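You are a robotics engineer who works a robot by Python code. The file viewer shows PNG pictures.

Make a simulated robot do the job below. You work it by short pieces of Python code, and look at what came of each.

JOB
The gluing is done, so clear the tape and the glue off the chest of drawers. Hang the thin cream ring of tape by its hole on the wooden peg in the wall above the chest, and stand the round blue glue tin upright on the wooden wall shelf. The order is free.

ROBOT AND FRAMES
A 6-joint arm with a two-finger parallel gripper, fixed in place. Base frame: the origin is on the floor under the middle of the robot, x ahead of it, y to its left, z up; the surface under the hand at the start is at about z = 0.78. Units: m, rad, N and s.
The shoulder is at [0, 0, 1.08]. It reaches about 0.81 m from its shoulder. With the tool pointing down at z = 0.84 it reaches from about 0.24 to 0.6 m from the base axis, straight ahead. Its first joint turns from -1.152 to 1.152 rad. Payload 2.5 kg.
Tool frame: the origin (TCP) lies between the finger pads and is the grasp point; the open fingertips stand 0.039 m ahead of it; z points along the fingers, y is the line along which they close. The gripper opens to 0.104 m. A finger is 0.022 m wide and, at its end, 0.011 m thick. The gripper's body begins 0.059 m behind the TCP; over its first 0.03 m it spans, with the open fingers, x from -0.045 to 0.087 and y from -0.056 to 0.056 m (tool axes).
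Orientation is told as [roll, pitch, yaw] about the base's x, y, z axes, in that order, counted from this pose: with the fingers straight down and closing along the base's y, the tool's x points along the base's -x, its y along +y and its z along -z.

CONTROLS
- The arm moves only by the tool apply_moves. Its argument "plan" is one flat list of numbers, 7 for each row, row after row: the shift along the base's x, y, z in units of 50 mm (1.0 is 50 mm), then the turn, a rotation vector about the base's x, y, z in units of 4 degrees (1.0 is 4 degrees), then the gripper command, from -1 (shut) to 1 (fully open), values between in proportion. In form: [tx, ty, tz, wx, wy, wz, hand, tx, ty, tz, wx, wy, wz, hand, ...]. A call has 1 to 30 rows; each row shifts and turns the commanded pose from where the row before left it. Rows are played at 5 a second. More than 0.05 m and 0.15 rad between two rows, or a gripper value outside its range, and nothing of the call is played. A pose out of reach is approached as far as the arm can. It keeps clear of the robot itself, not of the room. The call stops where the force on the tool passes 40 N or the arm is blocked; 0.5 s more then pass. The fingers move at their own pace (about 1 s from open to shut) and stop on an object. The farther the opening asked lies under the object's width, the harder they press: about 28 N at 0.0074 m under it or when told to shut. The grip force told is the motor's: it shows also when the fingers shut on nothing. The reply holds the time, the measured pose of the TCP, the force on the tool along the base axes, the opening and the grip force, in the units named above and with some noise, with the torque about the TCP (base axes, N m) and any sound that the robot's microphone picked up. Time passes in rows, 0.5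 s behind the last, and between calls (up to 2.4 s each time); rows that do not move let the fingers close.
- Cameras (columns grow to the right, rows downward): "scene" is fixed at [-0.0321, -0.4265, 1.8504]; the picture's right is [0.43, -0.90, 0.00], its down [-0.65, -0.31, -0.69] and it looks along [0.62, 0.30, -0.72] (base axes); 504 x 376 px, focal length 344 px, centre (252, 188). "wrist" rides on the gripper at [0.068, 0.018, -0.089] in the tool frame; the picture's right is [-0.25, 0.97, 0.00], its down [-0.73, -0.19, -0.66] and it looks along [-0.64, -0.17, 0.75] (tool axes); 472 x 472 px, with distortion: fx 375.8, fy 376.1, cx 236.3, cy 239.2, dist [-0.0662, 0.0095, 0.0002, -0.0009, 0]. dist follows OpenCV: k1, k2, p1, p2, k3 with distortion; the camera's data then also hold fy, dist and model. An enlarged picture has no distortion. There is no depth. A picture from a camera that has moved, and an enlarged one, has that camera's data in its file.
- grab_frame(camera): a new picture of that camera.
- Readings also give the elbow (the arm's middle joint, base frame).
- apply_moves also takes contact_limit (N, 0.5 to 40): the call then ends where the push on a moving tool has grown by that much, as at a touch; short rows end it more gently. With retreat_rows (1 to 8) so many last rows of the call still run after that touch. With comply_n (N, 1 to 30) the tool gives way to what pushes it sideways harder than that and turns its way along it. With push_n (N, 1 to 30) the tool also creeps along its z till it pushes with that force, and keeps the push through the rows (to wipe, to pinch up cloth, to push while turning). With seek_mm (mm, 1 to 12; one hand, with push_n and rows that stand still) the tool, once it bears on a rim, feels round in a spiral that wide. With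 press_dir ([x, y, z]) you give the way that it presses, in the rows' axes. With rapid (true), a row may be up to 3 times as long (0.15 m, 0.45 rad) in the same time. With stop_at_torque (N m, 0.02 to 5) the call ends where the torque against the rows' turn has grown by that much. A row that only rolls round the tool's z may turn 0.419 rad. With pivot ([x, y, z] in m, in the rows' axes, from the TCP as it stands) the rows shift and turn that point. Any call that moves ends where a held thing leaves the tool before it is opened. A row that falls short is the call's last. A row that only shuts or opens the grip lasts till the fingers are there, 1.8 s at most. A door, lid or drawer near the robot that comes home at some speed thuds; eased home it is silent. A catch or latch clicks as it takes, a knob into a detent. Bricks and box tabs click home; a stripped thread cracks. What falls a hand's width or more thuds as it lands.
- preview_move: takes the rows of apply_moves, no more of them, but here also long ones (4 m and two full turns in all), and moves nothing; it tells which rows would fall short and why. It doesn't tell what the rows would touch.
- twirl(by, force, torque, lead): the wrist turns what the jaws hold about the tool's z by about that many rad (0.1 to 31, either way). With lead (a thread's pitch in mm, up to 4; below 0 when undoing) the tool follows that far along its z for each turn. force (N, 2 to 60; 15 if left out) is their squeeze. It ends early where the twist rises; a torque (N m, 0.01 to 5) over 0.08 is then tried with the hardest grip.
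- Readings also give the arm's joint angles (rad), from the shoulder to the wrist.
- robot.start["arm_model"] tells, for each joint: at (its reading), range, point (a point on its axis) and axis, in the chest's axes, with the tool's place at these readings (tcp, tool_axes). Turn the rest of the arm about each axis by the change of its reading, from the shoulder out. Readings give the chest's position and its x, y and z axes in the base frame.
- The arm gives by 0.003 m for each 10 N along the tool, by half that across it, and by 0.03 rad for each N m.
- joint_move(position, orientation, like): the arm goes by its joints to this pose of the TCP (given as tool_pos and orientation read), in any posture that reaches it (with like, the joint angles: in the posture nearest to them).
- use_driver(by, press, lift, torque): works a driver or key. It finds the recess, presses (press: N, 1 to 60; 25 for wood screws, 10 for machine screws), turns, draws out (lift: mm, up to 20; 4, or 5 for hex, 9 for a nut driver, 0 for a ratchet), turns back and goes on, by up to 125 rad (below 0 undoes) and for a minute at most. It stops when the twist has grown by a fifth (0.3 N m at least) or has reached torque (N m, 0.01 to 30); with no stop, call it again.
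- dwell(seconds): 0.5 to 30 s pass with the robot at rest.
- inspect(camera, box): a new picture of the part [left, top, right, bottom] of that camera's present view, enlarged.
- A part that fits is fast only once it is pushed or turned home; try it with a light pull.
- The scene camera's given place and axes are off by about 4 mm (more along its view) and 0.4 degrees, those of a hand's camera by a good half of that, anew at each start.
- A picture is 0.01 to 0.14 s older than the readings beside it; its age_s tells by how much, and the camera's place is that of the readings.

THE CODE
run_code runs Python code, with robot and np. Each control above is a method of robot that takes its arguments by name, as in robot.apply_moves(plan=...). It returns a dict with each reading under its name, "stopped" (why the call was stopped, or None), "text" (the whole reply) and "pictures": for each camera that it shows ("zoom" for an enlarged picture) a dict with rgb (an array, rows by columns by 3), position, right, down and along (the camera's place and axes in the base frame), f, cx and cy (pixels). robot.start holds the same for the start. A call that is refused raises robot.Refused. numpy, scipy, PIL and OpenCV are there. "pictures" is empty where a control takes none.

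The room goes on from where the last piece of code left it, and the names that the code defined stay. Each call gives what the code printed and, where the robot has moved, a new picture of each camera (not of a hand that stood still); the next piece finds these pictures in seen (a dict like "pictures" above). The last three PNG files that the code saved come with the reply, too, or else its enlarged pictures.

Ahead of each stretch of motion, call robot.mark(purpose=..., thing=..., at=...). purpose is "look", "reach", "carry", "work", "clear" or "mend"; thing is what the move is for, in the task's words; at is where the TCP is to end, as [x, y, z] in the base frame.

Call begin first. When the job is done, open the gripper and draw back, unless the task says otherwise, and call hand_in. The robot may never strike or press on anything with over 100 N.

Request:
begin()

```text
The code runs in /workdir/runs/start0.
t: 0.0
tool_pos: [0.3395, 0.0219, 1.2831]
orientation: [0.0, -0.001, -0.001]
ft_force: [0.3, -1.2, 0.5]
moment: [-0.06, -0.01, 0.01]
opening: 0.1041
finger_force: 0.0
joint angles: [-0.063, 0.173, 0.0, 1.159, -0.826, 2.276, -0.763]
elbow: [0.0833, 0.0054, 1.4007]
chest position: [-0.0002, -0.0009, 1.081]
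chest axes: [[1.0, 0.0, 0.0], [0.0, 1.0, 0.0], [0.0, 0.0, 1.0]]
at 0 s; pictures: scene, wrist
```

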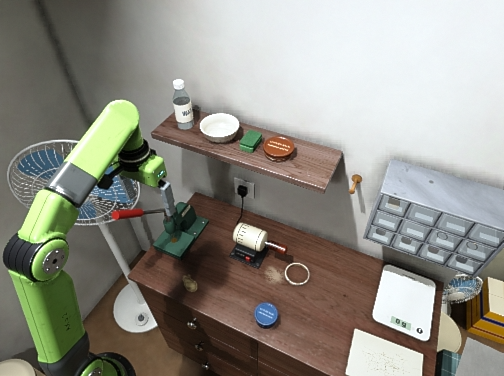

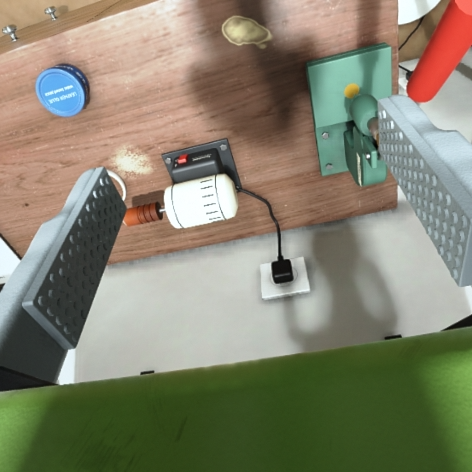

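```python
import numpy as np, cv2
from PIL import Image
print(robot.start.keys())
print(robot.start['arm_model'])
for k,v in robot.start['pictures'].items():
    print(k,{a:b for a,b in v.items() if a!='rgb'})
def zoom(cam,box,name):
    r=robot.inspect(camera=cam,box=box)
    p=r['pictures']['zoom']
    Image.fromarray(p['rgb']).save(name)
    print(name,p['rgb'].shape,{a:b for a,b in p.items() if a!='rgb'})
    return p
z1=zoom('scene',[240,250,324,334],'z1.png')
z2=zoom('scene',[310,140,394,224],'z2.png')
z3=zoom('scene',[230,110,370,210],'z3.png')
```

```text
dict_keys(['stopped', 'text', 't', 'tool_pos', 'orientation', 'ft_force', 'moment', 'opening', 'finger_force', 'joint angles', 'elbow', 'chest position', 'chest axes', 'pictures', 'arm_model'])
{'at': [-0.06301, 0.17331, 0.0, 1.1589, -0.82537, 2.27661, -0.76236], 'range': [[-1.11701, 1.11701], [-1.46608, 2.05949], [0.0, 0.0], [0.03491, 2.56563], [-2.86234, 2.86234], [-2.86234, 2.86234], [-3.00197, 3.00197]], 'point': [[0.0, 0.0, -0.115], [0.0, 0.0, 0.0], [0.017, 0.0011, 0.0975], [0.0837, 0.0053, 0.3203], [0.161, 0.0102, 0.3673], [0.3391, 0.0214, 0.4107], [0.3391, 0.0214, 0.3467]], 'axis': [[0.0, 0.0, -1.0], [-0.063, 0.998, 0.0], [0.0, 0.0, 0.0], [-0.063, 0.998, 0.0], [0.9697, 0.0612, 0.2363], [0.5981, 0.6263, -0.5001], [0.0001, 0.0001, -1.0]], 'slides': [False, False, False, False, False, False, False], 'tcp': [0.3391, 0.0214, 0.2022], 'tool_axes': [[-1.0, 0.0001, -0.0001], [0.0001, 1.0, 0.0001], [0.0001, 0.0001, -1.0]]}
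scene {'position': array([-0.0321, -0.4265,  1.8504]), 'right': array([ 0.4273, -0.9041,  0.    ]), 'down': array([-0.6539, -0.309 , -0.6906]), 'along': array([ 0.6244,  0.2951, -0.7232]), 'f': 343.9, 'cx': 252.0, 'cy': 188.0, 'age_s': 0.013}
wrist {'position': array([0.2715, 0.0393, 1.3711]), 'right': array([2.529e-01, 9.675e-01, 1.000e-04]), 'down': array([ 0.7295, -0.1908,  0.6569]), 'along': array([ 0.6355, -0.166 , -0.754 ]), 'f': 375.8, 'cx': 236.3, 'cy': 239.2, 'fy': 376.1, 'dist': array([-0.0662,  0.0095,  0.0002, -0.0009,  0.    ]), 'model': 'radial', 'age_s': 0.036}
z1.png (376, 504, 3) {'position': array([-0.0321, -0.4265,  1.8504]), 'right': array([ 0.4273, -0.9041,  0.    ]), 'down': array([-0.6539, -0.309 , -0.6906]), 'along': array([ 0.6244,  0.2951, -0.7232]), 'f': 1539.2, 'cx': 117.7, 'cy': -277.5, 'age_s': 0.013}
z2.png (376, 504, 3) {'position': array([-0.0321, -0.4265,  1.8504]), 'right': array([ 0.4273, -0.9041,  0.    ]), 'down': array([-0.6539, -0.309 , -0.6906]), 'along': array([ 0.6244,  0.2951, -0.7232]), 'f': 1539.2, 'cx': -195.6, 'cy': 214.9, 'age_s': 0.013}
z3.png (376, 504, 3) {'position': array([-0.0321, -0.4265,  1.8504]), 'right': array([ 0.4273, -0.9041,  0.    ]), 'down': array([-0.6539, -0.309 , -0.6906]), 'along': array([ 0.6244,  0.2951, -0.7232]), 'f': 1237.9, 'cx': 79.2, 'cy': 288.8, 'age_s': 0.013}
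at 0 s; pictures: z1.png, z2.png, z3.png
```

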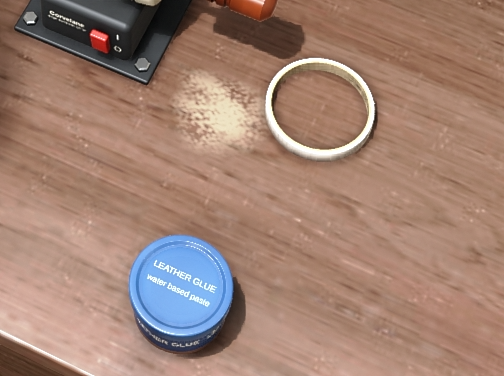

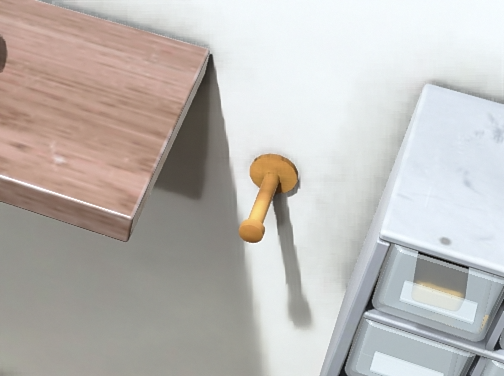

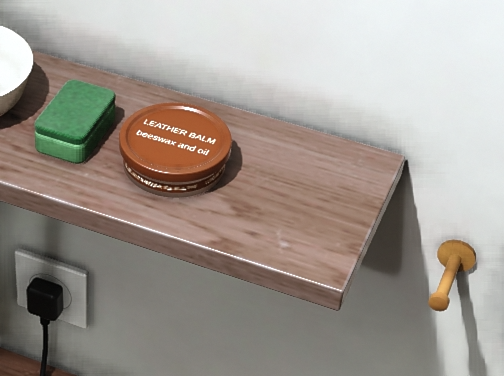

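```python
S0=robot.start['pictures']['scene']; W0=robot.start['pictures']['wrist']
w1=zoom('wrist',[20,50,110,140],'w1.png')
w2=zoom('wrist',[240,230,330,320],'w2.png')
w3=zoom('wrist',[90,120,250,280],'w3.png')
```

```text
w1.png (472, 472, 3) {'position': array([0.2715, 0.0393, 1.3711]), 'right': array([2.529e-01, 9.675e-01, 1.000e-04]), 'down': array([ 0.7295, -0.1908,  0.6569]), 'along': array([ 0.6355, -0.166 , -0.754 ]), 'f': 1835.0, 'cx': 1095.6, 'cy': 960.0, 'age_s': 0.036}
w2.png (472, 472, 3) {'position': array([0.2715, 0.0393, 1.3711]), 'right': array([2.529e-01, 9.675e-01, 1.000e-04]), 'down': array([ 0.7295, -0.1908,  0.6569]), 'along': array([ 0.6355, -0.166 , -0.754 ]), 'f': 1954.4, 'cx': -19.2, 'cy': 48.5, 'age_s': 0.036}
w3.png (472, 472, 3) {'position': array([0.2715, 0.0393, 1.3711]), 'right': array([2.529e-01, 9.675e-01, 1.000e-04]), 'down': array([ 0.7295, -0.1908,  0.6569]), 'along': array([ 0.6355, -0.166 , -0.754 ]), 'f': 1092.1, 'cx': 431.6, 'cy': 352.0, 'age_s': 0.036}
at 0 s; pictures: w1.png, w2.png, w3.png
```

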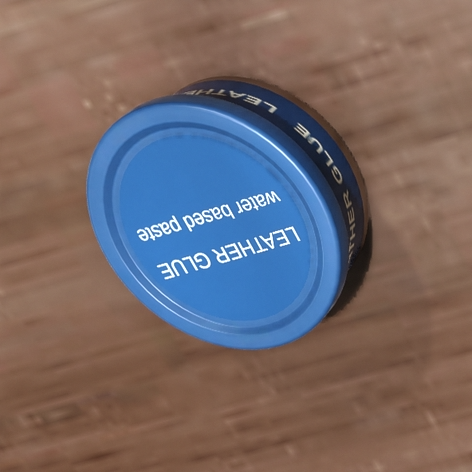

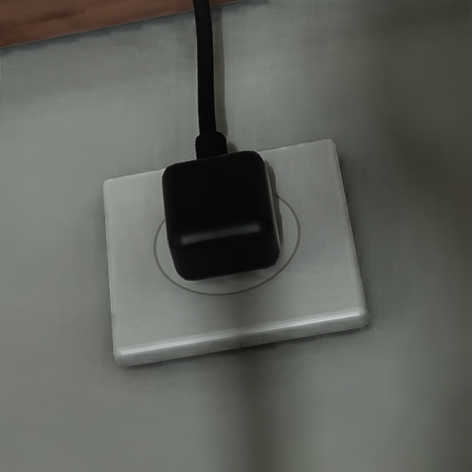

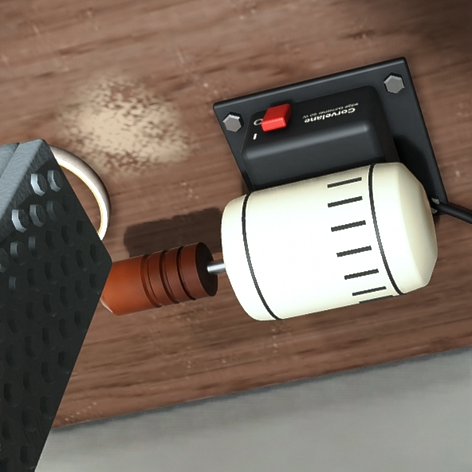

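```python
z4=zoom('scene',[214,160,274,220],'z4.png')
z5=zoom('scene',[220,205,304,289],'z5.png')
Image.fromarray(S0['rgb']).resize((1512,1128),Image.LANCZOS).save('s0.png')
```

```text
z4.png (376, 504, 3) {'position': array([-0.0321, -0.4265,  1.8504]), 'right': array([ 0.4273, -0.9041,  0.    ]), 'down': array([-0.6539, -0.309 , -0.6906]), 'along': array([ 0.6244,  0.2951, -0.7232]), 'f': 2154.9, 'cx': 302.1, 'cy': 175.5, 'age_s': 0.013}
z5.png (376, 504, 3) {'position': array([-0.0321, -0.4265,  1.8504]), 'right': array([ 0.4273, -0.9041,  0.    ]), 'down': array([-0.6539, -0.309 , -0.6906]), 'along': array([ 0.6244,  0.2951, -0.7232]), 'f': 1539.2, 'cx': 207.2, 'cy': -76.1, 'age_s': 0.013}
at 0 s; pictures: z4.png, z5.png, s0.png
```

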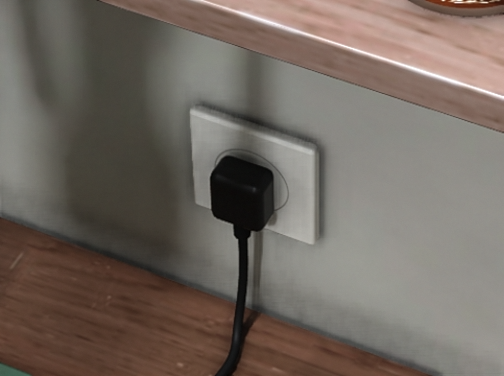

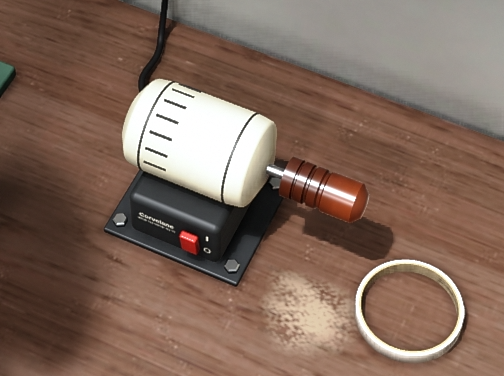

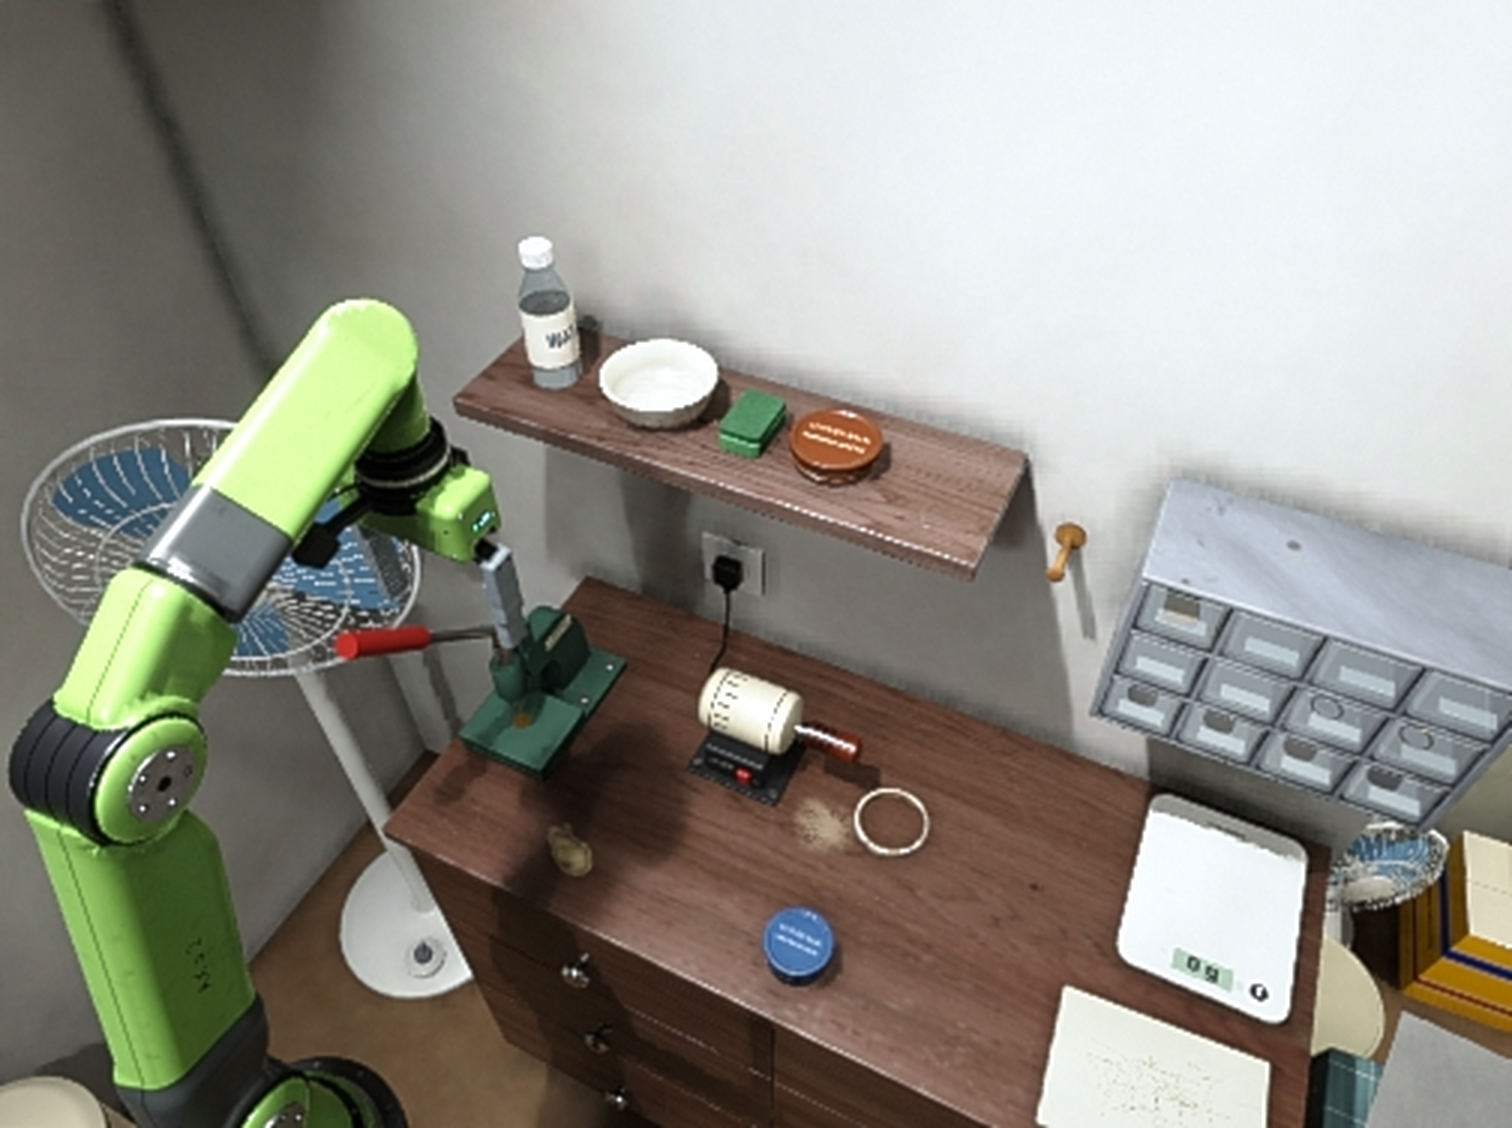

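```python
np.set_printoptions(precision=4,suppress=True)
def ray(p,u,v):
    if 'dist' in p and p['dist'] is not None:
        K=np.array([[p['f'],0,p['cx']],[0,p.get('fy',p['f']),p['cy']],[0,0,1.]])
        x,y=cv2.undistortPoints(np.array([[[u,v]]],float),K,np.array(p['dist'],float))[0,0]
    else:
        x=(u-p['cx'])/p['f'];y=(v-p['cy'])/p['f']
    d=np.array(p['along'])+x*np.array(p['right'])+y*np.array(p['down'])
    return np.array(p['position']),d/np.linalg.norm(d)
def proj(p,X):
    X=np.atleast_2d(X)-np.array(p['position'])
    z=X@np.array(p['along']);x=X@np.array(p['right'])/z;y=X@np.array(p['down'])/z
    if 'dist' in p and p['dist'] is not None:
        k1,k2,p1,p2,k3=p['dist'];r2=x*x+y*y;s=1+k1*r2+k2*r2**2+k3*r2**3
        x,y=x*s+2*p1*x*y+p2*(r2+2*x*x),y*s+p1*(r2+2*y*y)+2*p2*x*y
    return np.stack([x*p['f']+p['cx'],y*p.get('fy',p['f'])+p['cy']],1)
def onp(p,u,v,val,ax=2):
    o,d=ray(p,u,v);return o+d*(val-o[ax])/d[ax]
def tri(*obs):
    A=np.zeros((3,3));b=np.zeros(3);R=[]
    for p,u,v in obs:
        o,d=ray(p,u,v);M=np.eye(3)-np.outer(d,d);A+=M;b+=M@o;R.append((M,o))
    X=np.linalg.solve(A,b)
    return X,[round(float(np.linalg.norm(M@(X-o))),4) for M,o in R]
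print('tin top',tri((z1,181,284),(w1,212,224)))
print('tin L',tri((z1,154,265),(w1,297,229)))
print('tin e',tri((z1,209,306),(w1,139,234)))
print('bolt R',tri((z5,232,265),(w3,232,123)))
print('bolt L',tri((z5,120,218),(w3,394,84)))
print('corner R',tri((z5,237,283),(w3,213,103)))
print('corner L',tri((z5,105,230),(w3,405,59)))
print('socket bl',tri((z4,195,203),(w2,333,140)))
print('socket br',tri((z4,314,244),(w2,104,181)))
print('socket tr',tri((z4,316,148),(w2,114,355)))
print('socket tl',tri((z4,191,108),(w2,367,312)))
for uv in [(587,578),(1330,848),(385,832),(970,1125)]:
    print('chest',onp(S0,uv[0]/3,uv[1]/3,0.78))
print('ring',[onp(z1,*uv,0.79) for uv in [(266,106),(376,108),(320,58),(321,155),(321,106)]])
```

```text
tin top (array([ 0.3971, -0.2704,  0.8059]), [0.0028, 0.0028])
tin L (array([ 0.4044, -0.2475,  0.8024]), [0.0015, 0.0015])
tin e (array([ 0.3932, -0.2941,  0.804 ]), [0.0015, 0.0015])
bolt R (array([ 0.5666, -0.165 ,  0.77  ]), [0.0009, 0.0009])
bolt L (array([ 0.5695, -0.0619,  0.7651]), [0.0014, 0.0014])
corner R (array([ 0.5554, -0.1739,  0.7635]), [0.0023, 0.0023])
corner L (array([ 0.56  , -0.0526,  0.7548]), [0.0011, 0.0011])
socket bl (array([0.7908, 0.0381, 0.842 ]), [0.0029, 0.0029])
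socket br (array([ 0.7865, -0.0481,  0.847 ]), [0.0021, 0.0021])
socket tr (array([ 0.7868, -0.0486,  0.9319]), [0.0015, 0.0015])
socket tl (array([0.7912, 0.038 , 0.9267]), [0.0026, 0.0026])
chest [0.765 0.215 0.78 ]
chest [ 0.7674 -0.7699  0.78  ]
chest [0.3247 0.2138 0.78  ]
chest [ 0.3162 -0.4854  0.78  ]
ring [array([ 0.5633, -0.2713,  0.79  ]), array([ 0.5978, -0.3484,  0.79  ]), array([ 0.6209, -0.2943,  0.79  ]), array([ 0.5426, -0.3238,  0.79  ]), array([ 0.5813, -0.3096,  0.79  ])]
at 0 s; pictures: none, as the robot has not moved
```

```python
for wx in (0.77,0.785,0.80):
    c=onp(z2,208,49,wx,0)
    print('wall',wx,'shelf back right',c,'front right',onp(z2,132,218,c[2]),'front left',onp(S0,455/3,402/3,c[2]))
    fr=onp(z2,132,218,c[2]); print(' under',onp(z2,128,241,fr[0],0))
    pb=onp(z2,274,174,wx-0.003,0); print(' peg base',pb,'tip',onp(z2,251,231,pb[1],1))
    print(' balm',onp(z3,176,137,c[2]+0.03))
    cb=onp(z2,427,84,wx,0); print(' cabinet',cb,onp(z2,381,235,cb[2]))
g1=zoom('scene',[110,140,200,230],'g1.png')
g2=zoom('scene',[0,80,220,300],'g2.png')
tcp=np.array(robot.start['tool_pos'])
im=cv2.resize(g1['rgb'],None,fx=2,fy=2,interpolation=cv2.INTER_CUBIC)
for s in (-1,1):
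  for dx in (-0.011,0.011):
    for dy in (0.052,0.063):
      u,v=proj(g1,tcp+[dx,s*dy,-0.039])[0]; cv2.circle(im,(int(2*u),int(2*v)),2,(255,0,0),-1)
Image.fromarray(im).save('g1.png')
```

```text
wall 0.77 shelf back right [ 0.77   -0.3357  1.2055] front right [ 0.6034 -0.3357  1.2055] front left [0.5998 0.2107 1.2055]
 under [ 0.6034 -0.3363  1.1862]
 peg base [ 0.767  -0.3981  1.1209] tip [ 0.6816 -0.3981  1.1474]
 balm [ 0.6786 -0.1739  1.2355]
 cabinet [ 0.77   -0.4682  1.2255] [ 0.6301 -0.4671  1.2255]
wall 0.785 shelf back right [ 0.785  -0.334   1.1935] front right [ 0.6153 -0.334   1.1935] front left [0.6117 0.2226 1.1935]
 under [ 0.6153 -0.3346  1.1738]
 peg base [ 0.782  -0.3975  1.1072] tip [ 0.695  -0.3975  1.1342]
 balm [ 0.6925 -0.169   1.2235]
 cabinet [ 0.785  -0.469   1.2138] [ 0.6425 -0.4679  1.2138]
wall 0.8 shelf back right [ 0.8    -0.3323  1.1814] front right [ 0.6272 -0.3323  1.1814] front left [0.6235 0.2345 1.1814]
 under [ 0.6272 -0.3329  1.1614]
 peg base [ 0.797  -0.397   1.0936] tip [ 0.7084 -0.397   1.121 ]
 balm [ 0.7065 -0.164   1.2114]
 cabinet [ 0.8    -0.4697  1.2021] [ 0.6549 -0.4687  1.2021]
g1.png (376, 504, 3) {'position': array([-0.0321, -0.4265,  1.8504]), 'right': array([ 0.4273, -0.9041,  0.    ]), 'down': array([-0.6539, -0.309 , -0.6906]), 'along': array([ 0.6244,  0.2951, -0.7232]), 'f': 1436.6, 'cx': 657.2, 'cy': 200.5, 'age_s': 0.013}
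g2.png (376, 504, 3) {'position': array([-0.0321, -0.4265,  1.8504]), 'right': array([ 0.4273, -0.9041,  0.    ]), 'down': array([-0.6539, -0.309 , -0.6906]), 'along': array([ 0.6244,  0.2951, -0.7232]), 'f': 587.7, 'cx': 430.7, 'cy': 184.6, 'age_s': 0.013}
at 0 s; pictures: g2.png, g1.png
```

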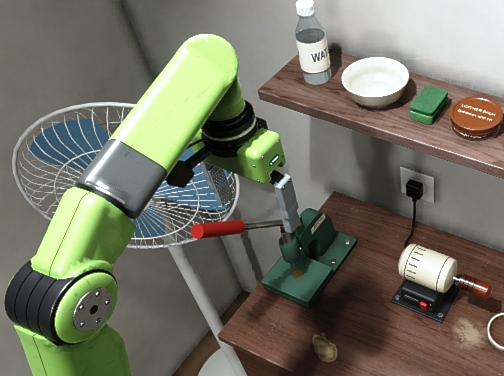

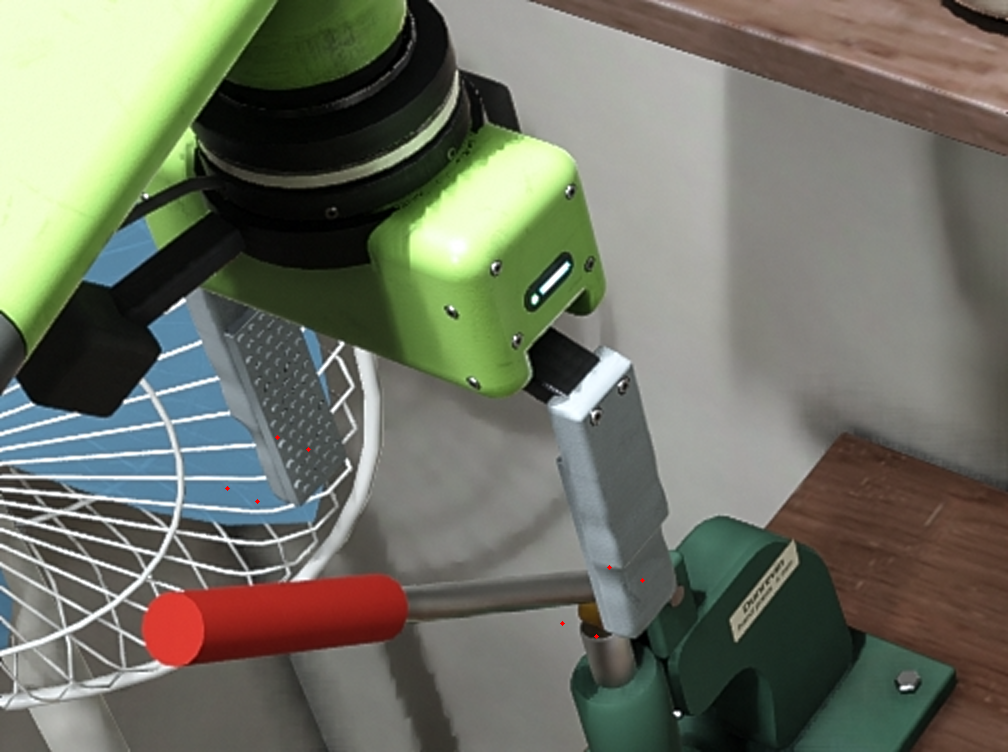

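```python
from scipy.spatial.transform import Rotation as Rot
from scipy.optimize import least_squares
from scipy.interpolate import PchipInterpolator, CubicSpline
AM=robot.start['arm_model']; CH=np.array([0,0,1.081])
R0=np.diag([-1.,1,-1])
def fk(q):
    p=np.array(AM['tcp']);R=np.array(AM['tool_axes']).T
    for i in range(6,-1,-1):
        a=np.array(AM['axis'][i],float)
        if np.linalg.norm(a)<.5: continue
        M=Rot.from_rotvec(a/np.linalg.norm(a)*(q[i]-AM['at'][i])).as_matrix();c=np.array(AM['point'][i])
        p=c+M@(p-c);R=M@R
    return p+CH,R
def ik(p,R,q0):
    idx=[0,1,3,4,5,6];q0=np.array(q0,float)
    def f(x):
        q=q0.copy();q[idx]=x;pp,RR=fk(q)
        return np.r_[pp-p,0.2*Rot.from_matrix(RR@R.T).as_rotvec(),1e-3*(x-q0[idx])]
    s=least_squares(f,q0[idx]);q=q0.copy();q[idx]=s.x
    return q,np.linalg.norm(s.fun[:6])
def Rof(rpy): return Rot.from_euler('xyz',rpy).as_matrix()@R0
def Rty(th,yaw): # th: degrees below level, yaw degrees
    return Rof([0,-np.radians(90-th),np.radians(yaw)])
def cyl(r,az,z): return np.array([r*np.cos(np.radians(az)),r*np.sin(np.radians(az)),z])
Rs=Rof(robot.start['orientation']);ps=np.array(robot.start['tool_pos'])
CT={k:Rs.T@W0[k] for k in('right','down','along')};CT['position']=np.array([0.068,0.018,-0.089])
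def camat(p,R):
    c={k:R@CT[k] for k in CT};c['position']=c['position']+p
    for k in('f','fy','cx','cy','dist'):c[k]=W0[k]
    return c
cur={'p':ps.copy(),'R':Rs.copy(),'q':np.array(robot.start['joint angles'])}
def path(keys,step=0.03,astep=5.0,nmin=3):
    # keys: rows of r,az,z,th,yaw ; smooth curve, eased
    K=np.array(keys,float)
    P=np.array([cyl(*k[:3]) for k in K])
    d=np.maximum(np.linalg.norm(np.diff(P,axis=0),axis=1)/step,np.linalg.norm(np.diff(K[:,3:5],axis=0),axis=1)/astep)
    s=np.r_[0,np.cumsum(d)];n=max(nmin,int(np.ceil(s[-1]*1.25)))
    f=PchipInterpolator(s,K)
    w=np.minimum(1,np.minimum(np.arange(1,n+1),np.arange(n,0,-1))/3.);t=np.cumsum(w)/w.sum()*s[-1]
    return [(cyl(*k[:3]),Rty(k[3],k[4])) for k in f(t)]
def rows(poses,hand,p=None,R=None):
    p=cur['p'] if p is None else p;R=cur['R'] if R is None else R;out=[]
    H=np.broadcast_to(hand,(len(poses),))
    for (pp,RR),h in zip(poses,H):
        out+=list((pp-p)/0.05)+list(np.degrees(Rot.from_matrix(RR@R.T).as_rotvec())/4)+[h];p,R=pp,RR
    return [float(x) for x in out]
def chk(poses,q=None,every=1):
    q=cur['q'] if q is None else q
    for i,(p,R) in enumerate(poses):
        q,e=ik(p,R,q)
        if i%every==0 or i==len(poses)-1: print(i,p,np.round(q,2),round(e,4))
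    return q
k0=[0.3402,3.69,1.2831,90,0]
kA=[0.36,-24,1.20,63,-24]
kB=[0.39,-34,0.93,56,-34]
kC=[0.405,-34.3,0.84,32,-34.3]
kD=[0.463,-34.3,0.805,30,-34.3]
pts={'peg tip':[0.695,-0.3975,1.134],'peg base':[0.785,-0.3975,1.107],'shelf fr':[0.615,-0.334,1.1935],'shelf br':[0.785,-0.334,1.1935],'balm':[0.69,-0.17,1.22],'cab':[0.6425,-0.468,1.21],'ring':[0.59,-0.31,0.78],'tin':[0.397,-0.27,0.80]}
for k in (kA,kB,kC):
    c=camat(cyl(*k[:3]),Rty(k[3],k[4]));print({n:np.round(proj(c,x)[0]) for n,x in pts.items()})
PP=path([k0,kA,kB,kC,kD],step=0.04,astep=6)
chk(PP,every=2)
print(len(PP),robot.preview_move(plan=rows(PP,1))['text'])
```

```text
{'peg tip': array([245., 310.]), 'peg base': array([274., 300.]), 'shelf fr': array([255., 342.]), 'shelf br': array([318., 345.]), 'balm': array([423., 341.]), 'cab': array([188., 371.]), 'ring': array([222.,  58.]), 'tin': array([139., -57.])}
{'peg tip': array([379., 469.]), 'peg base': array([403., 425.]), 'shelf fr': array([417., 574.]), 'shelf br': array([468., 499.]), 'balm': array([669., 615.]), 'cab': array([317., 545.]), 'ring': array([335., 149.]), 'tin': array([234.,  69.])}
{'peg tip': array([360., 380.]), 'peg base': array([381., 335.]), 'shelf fr': array([388., 468.]), 'shelf br': array([429., 391.]), 'balm': array([562., 487.]), 'cab': array([308., 435.]), 'ring': array([339., 108.]), 'tin': array([240., 122.])}
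0 [0.3408 0.0118 1.2822] [-0.04  0.15  0.    1.19 -0.79  2.21 -0.72] 0.0
2 [ 0.3432 -0.0375  1.2719] [ 0.1   0.06  0.    1.36 -0.61  1.88 -0.56] 0.0
4 [ 0.339  -0.0901  1.2489] [ 0.26 -0.04  0.    1.58 -0.45  1.51 -0.42] 0.0
6 [ 0.3318 -0.1308  1.2182] [ 0.37 -0.09  0.    1.78 -0.33  1.19 -0.32] 0.0
8 [ 0.3271 -0.1574  1.1805] [ 0.45 -0.09  0.    1.94 -0.25  0.94 -0.25] 0.0
10 [ 0.3235 -0.18    1.1171] [ 0.51 -0.02  0.    2.12 -0.15  0.6  -0.16] 0.0
12 [ 0.3211 -0.1992  1.04  ] [ 0.56  0.14  0.    2.28 -0.05  0.21 -0.06] 0.0
14 [ 0.3212 -0.213   0.967 ] [ 0.59  0.36  0.    2.37  0.05 -0.18  0.05] 0.0
16 [ 0.3247 -0.2196  0.9143] [ 0.59  0.56  0.    2.42  0.14 -0.55  0.14] 0.0
18 [ 0.3278 -0.2231  0.8756] [ 0.6   0.83  0.    2.49  0.33 -1.2   0.33] 0.0
20 [ 0.3345 -0.2282  0.8401] [ 0.6   1.08  0.    2.44  0.51 -1.68  0.51] 0.0
22 [ 0.3721 -0.2538  0.8107] [ 0.6   1.18  0.    2.23  0.46 -1.56  0.46] 0.0
23 [ 0.3825 -0.2609  0.805 ] [ 0.6   1.19  0.    2.18  0.44 -1.51  0.44] 0.0
24 every row is in reach
at 0 s; pictures: scene, wrist
```

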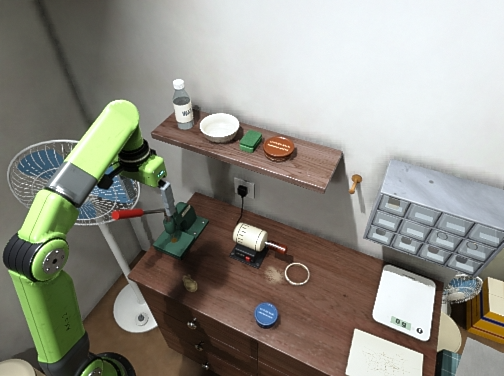

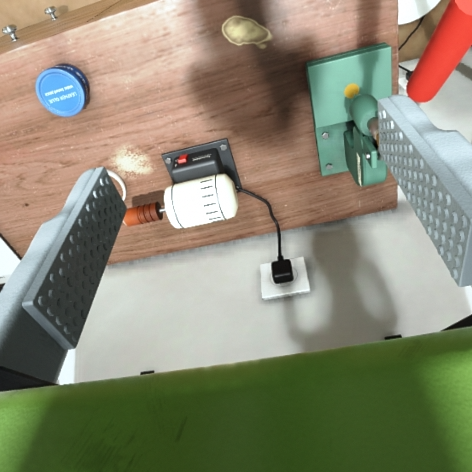

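```python
kA=[0.36,-22,1.22,62,-22]
log=[]
def go(poses,hand,**kw):
    r=robot.apply_moves(plan=rows(poses,hand),**kw)
    if r['stopped'] is None:
        cur['p'],cur['R']=poses[-1][0].copy(),poses[-1][1].copy()
    else:
        cur['p'],cur['R']=np.array(r['tool_pos']),Rof(r['orientation'])
    cur['q']=np.array(r['joint angles']);log.append(r)
    print(r['text']);print('err',np.array(r['tool_pos'])-poses[-1][0],np.degrees(Rot.from_matrix(Rof(r['orientation'])@poses[-1][1].T).as_rotvec()))
    return r
robot.mark(purpose='reach',thing='round blue glue tin',at=[0.383,-0.261,0.81])
rA=go(path([k0,kA],step=0.035,astep=6),1)
WA=rA['pictures']['wrist'];SA=rA['pictures']['scene']
```

```text
t: 2.0
tool_pos: [0.3341, -0.1367, 1.2184]
orientation: [-0.001, -0.484, -0.381]
ft_force: [0.0, -0.6, -0.4]
moment: [0.04, -0.02, 0.01]
opening: 0.1041
finger_force: 0.1
joint angles: [0.389, -0.105, 0.0, 1.805, -0.298, 1.121, -0.316]
elbow: [-0.0041, 0.0036, 1.409]
joints allow a turn about the tool's z of: [3.316, -2.618]
chest position: [-0.0002, -0.0009, 1.081]
chest axes: [[1.0, 0.0, 0.0], [0.0, 1.0, 0.0], [0.0, 0.0, 1.0]]
err [ 0.0003 -0.0018 -0.0016] [0.0533 0.2683 0.1435]
Traceback (most recent call last):
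  File "code7", line 15, in <module>
    WA=rA['pictures']['wrist'];SA=rA['pictures']['scene']
       ~~~~~~~~~~~~~~^^^^^^^^^
KeyError: 'wrist'
at 2 s; pictures: scene, wrist
```

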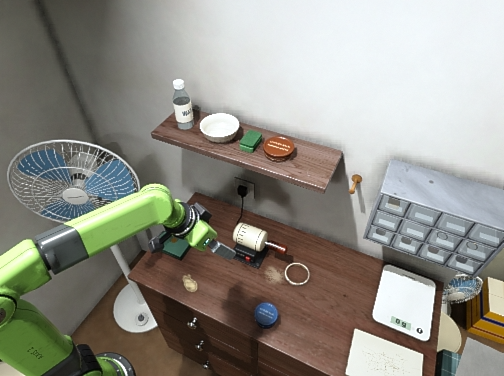

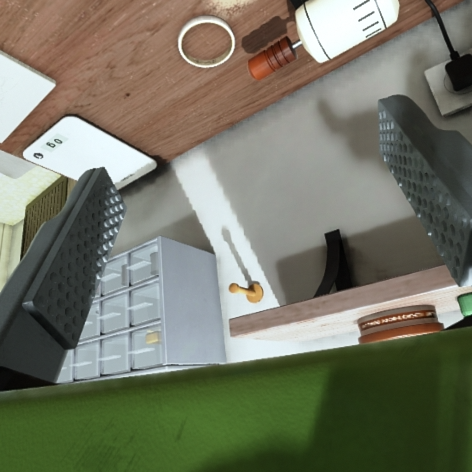

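```python
WA=seen['wrist'];SA=seen['scene']
a1=zoom('wrist',[205,265,285,345],'a1.png')
a2=zoom('wrist',[167,2,247,82],'a2.png')
a3=zoom('wrist',[130,225,280,375],'a3.png')
```

```text
a1.png (472, 472, 3) {'position': array([ 0.2467, -0.0818,  1.2671]), 'right': array([0.5667, 0.8154, 0.1181]), 'down': array([ 0.2448, -0.3036,  0.9208]), 'along': array([ 0.7867, -0.4929, -0.3716]), 'f': 2199.3, 'cx': 184.3, 'cy': -150.9, 'age_s': 0.022}
a2.png (472, 472, 3) {'position': array([ 0.2467, -0.0818,  1.2671]), 'right': array([0.5667, 0.8154, 0.1181]), 'down': array([ 0.2448, -0.3036,  0.9208]), 'along': array([ 0.7867, -0.4929, -0.3716]), 'f': 2088.4, 'cx': 402.7, 'cy': 1355.5, 'age_s': 0.022}
a3.png (472, 472, 3) {'position': array([ 0.2467, -0.0818,  1.2671]), 'right': array([0.5667, 0.8154, 0.1181]), 'down': array([ 0.2448, -0.3036,  0.9208]), 'along': array([ 0.7867, -0.4929, -0.3716]), 'f': 1168.4, 'cx': 334.5, 'cy': 44.4, 'age_s': 0.022}
at 2 s; pictures: a1.png, a2.png, a3.png
```

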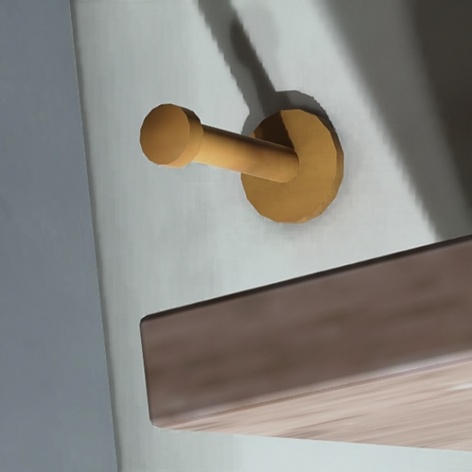

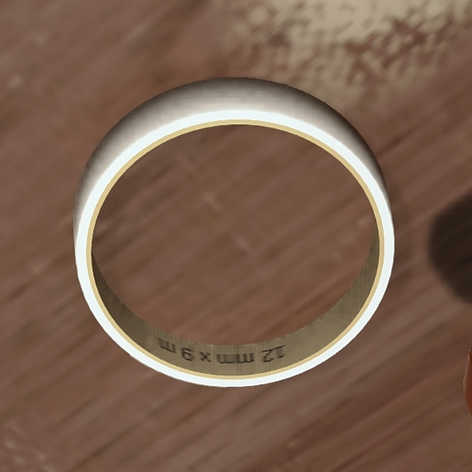

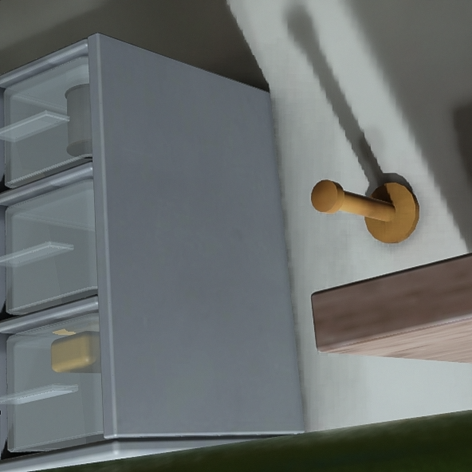

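```python
a4=zoom('wrist',[320,220,470,370],'a4.png')
a5=zoom('wrist',[10,95,170,255],'a5.png')
g3=zoom('scene',[175,205,245,275],'g3.png')
im=cv2.resize(g3['rgb'],None,fx=2,fy=2,interpolation=cv2.INTER_CUBIC)
RA=Rof(rA['orientation']);pA=np.array(rA['tool_pos'])
for s in (-1,1):
  for dx in (-0.011,0.011):
    for dy in (0.052,0.063):
      u,v=proj(g3,pA+RA@[dx,s*dy,0.039])[0]; cv2.circle(im,(int(2*u),int(2*v)),2,(255,0,0),-1)
Image.fromarray(im).save('g3.png')
```

```text
a4.png (472, 472, 3) {'position': array([ 0.2467, -0.0818,  1.2671]), 'right': array([0.5667, 0.8154, 0.1181]), 'down': array([ 0.2448, -0.3036,  0.9208]), 'along': array([ 0.7867, -0.4929, -0.3716]), 'f': 1122.3, 'cx': -251.2, 'cy': 63.4, 'age_s': 0.022}
a5.png (472, 472, 3) {'position': array([ 0.2467, -0.0818,  1.2671]), 'right': array([0.5667, 0.8154, 0.1181]), 'down': array([ 0.2448, -0.3036,  0.9208]), 'along': array([ 0.7867, -0.4929, -0.3716]), 'f': 1060.8, 'cx': 659.4, 'cy': 423.3, 'age_s': 0.022}
g3.png (376, 504, 3) {'position': array([-0.0321, -0.4265,  1.8504]), 'right': array([ 0.4273, -0.9041,  0.    ]), 'down': array([-0.6539, -0.309 , -0.6906]), 'along': array([ 0.6244,  0.2951, -0.7232]), 'f': 1847.1, 'cx': 477.6, 'cy': -91.3, 'age_s': 0.032}
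at 2 s; pictures: a4.png, a5.png, g3.png
```

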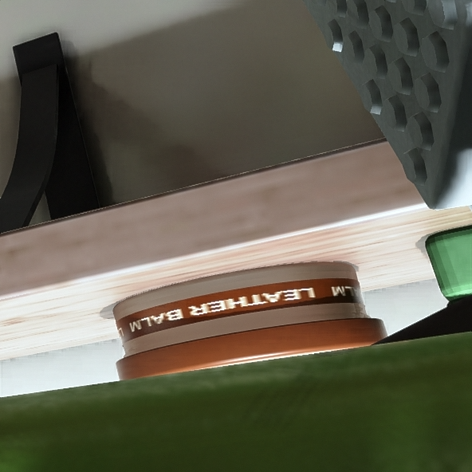

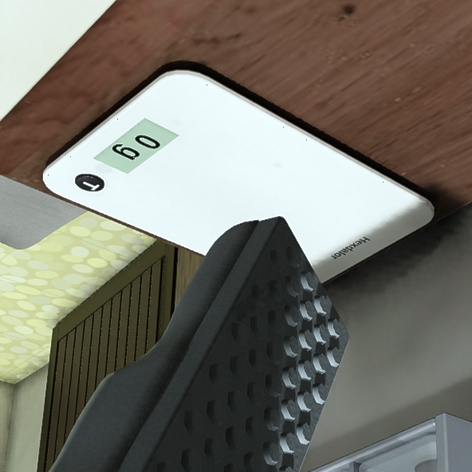

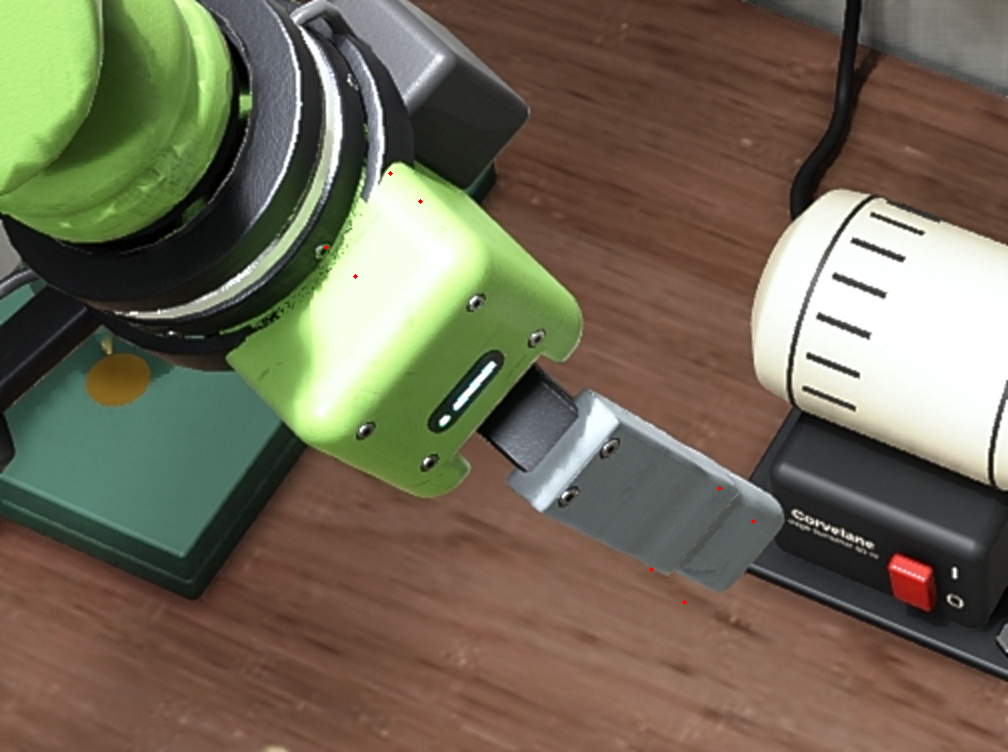

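```python
a6=zoom('wrist',[235,0,405,110],'a6.png')
print('peg tip',tri((z2,251,231),(a1,164,134)))
print('peg base',tri((z2,274,175),(a1,289,167)))
print('shelf fr top',tri((z2,132,218),(a1,150,428)))
print('shelf fr bot',tri((z2,128,241),(a1,139,318)))
print('ring',tri((z1,321,106),(a2,235,246)))
print('cab',tri((z2,381,235),(a3,108,438)))
kB=[0.39,-34,0.93,57,-34]
robot.mark(purpose='reach',thing='round blue glue tin',at=[0.383,-0.261,0.81])
PP=path([kA,[0.372,-30,1.08,60,-30],kB],step=0.035,astep=6)
pv=robot.preview_move(plan=rows(PP,1))['text'];print(pv)
if 'every row' in pv: rB=go(PP,1)
```

```text
a6.png (472, 472, 3) {'position': array([ 0.2467, -0.0818,  1.2671]), 'right': array([0.5667, 0.8154, 0.1181]), 'down': array([ 0.2448, -0.3036,  0.9208]), 'along': array([ 0.7867, -0.4929, -0.3716]), 'f': 1000.3, 'cx': 3.3, 'cy': 674.5, 'age_s': 0.022}
peg tip (array([ 0.7141, -0.395 ,  1.119 ]), [0.0032, 0.0032])
peg base (array([ 0.7737, -0.3952,  1.1191]), [0.0047, 0.0047])
shelf fr top (array([ 0.6039, -0.3336,  1.2091]), [0.0036, 0.0036])
shelf fr bot (array([ 0.6057, -0.3343,  1.1876]), [0.0033, 0.0033])
ring (array([ 0.5927, -0.3074,  0.7725]), [0.0011, 0.0011])
cab (array([ 0.6336, -0.4668,  1.2235]), [0.001, 0.001])
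every row is in reach
t: 4.7
tool_pos: [0.3228, -0.2189, 0.9297]
orientation: [-0.001, -0.571, -0.593]
ft_force: [0.1, -0.4, -0.7]
moment: [-0.03, 0.01, -0.01]
opening: 0.1041
finger_force: 0.0
joint angles: [0.593, 0.49, 0.0, 2.384, 0.093, -0.353, 0.084]
elbow: [0.1512, -0.0994, 1.3568]
joints allow a turn about the tool's z of: [2.967, -3.142]
chest position: [-0.0002, -0.0009, 1.081]
chest axes: [[1.0, 0.0, 0.0], [0.0, 1.0, 0.0], [0.0, 0.0, 1.0]]
err [-0.0005 -0.0008 -0.0003] [ 0.1189  0.2625 -0.0075]
at 5 s; pictures: scene, wrist, a6.png
```

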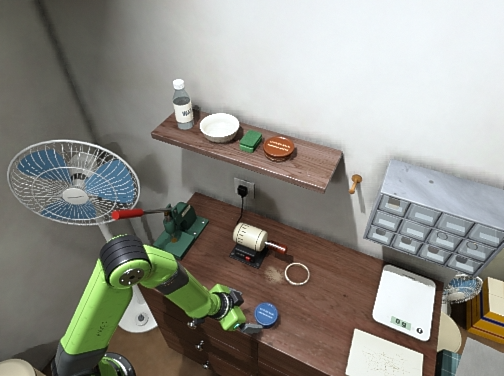

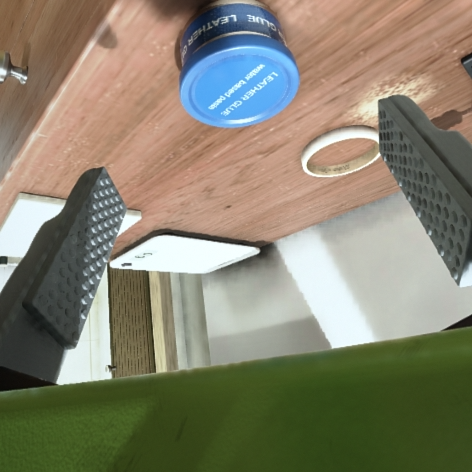

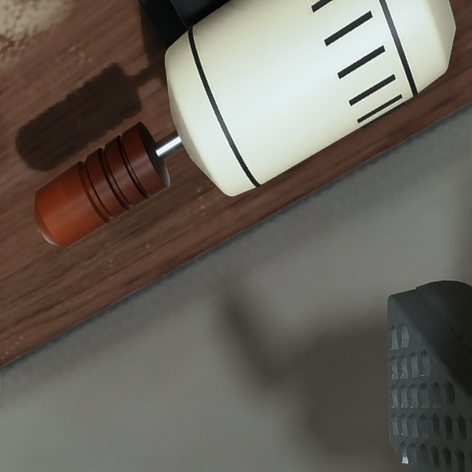

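```python
WB=seen['wrist'];SB=seen['scene']
b1=zoom('wrist',[170,0,310,140],'b1.png')
b2=zoom('wrist',[295,100,395,200],'b2.png')
g4=zoom('scene',[215,285,285,350],'g4.png')
im=cv2.resize(g4['rgb'],None,fx=2,fy=2,interpolation=cv2.INTER_CUBIC)
RB=Rof(rB['orientation']);pB=np.array(rB['tool_pos'])
for s in (-1,1):
  for dx in (-0.011,0.011):
    for dy in (0.052,0.063):
      u,v=proj(g4,pB+RB@[dx,s*dy,0.039])[0]; cv2.circle(im,(int(2*u),int(2*v)),2,(255,0,0),-1)
Image.fromarray(im).save('g4.png')
def up(p,name,k=2):
    Image.fromarray(cv2.resize(p['rgb'],None,fx=k,fy=k,interpolation=cv2.INTER_CUBIC)).save(name)
up(b1,'b1.png');up(b2,'b2.png')
```

```text
b1.png (472, 472, 3) {'position': array([ 0.2471, -0.1451,  0.9679]), 'right': array([0.7174, 0.6836, 0.1341]), 'down': array([ 0.1076, -0.2989,  0.9482]), 'along': array([ 0.6883, -0.6659, -0.288 ]), 'f': 1208.7, 'cx': 223.0, 'cy': 792.2, 'age_s': 0.019}
b2.png (472, 472, 3) {'position': array([ 0.2471, -0.1451,  0.9679]), 'right': array([0.7174, 0.6836, 0.1341]), 'down': array([ 0.1076, -0.2989,  0.9482]), 'along': array([ 0.6883, -0.6659, -0.288 ]), 'f': 1715.0, 'cx': -268.9, 'cy': 650.1, 'age_s': 0.019}
g4.png (376, 504, 3) {'position': array([-0.0321, -0.4265,  1.8504]), 'right': array([ 0.4273, -0.9041,  0.    ]), 'down': array([-0.6539, -0.309 , -0.6906]), 'along': array([ 0.6244,  0.2951, -0.7232]), 'f': 1989.2, 'cx': 263.6, 'cy': -561.1, 'age_s': 0.029}
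at 5 s; pictures: g4.png, b1.png, b2.png
```

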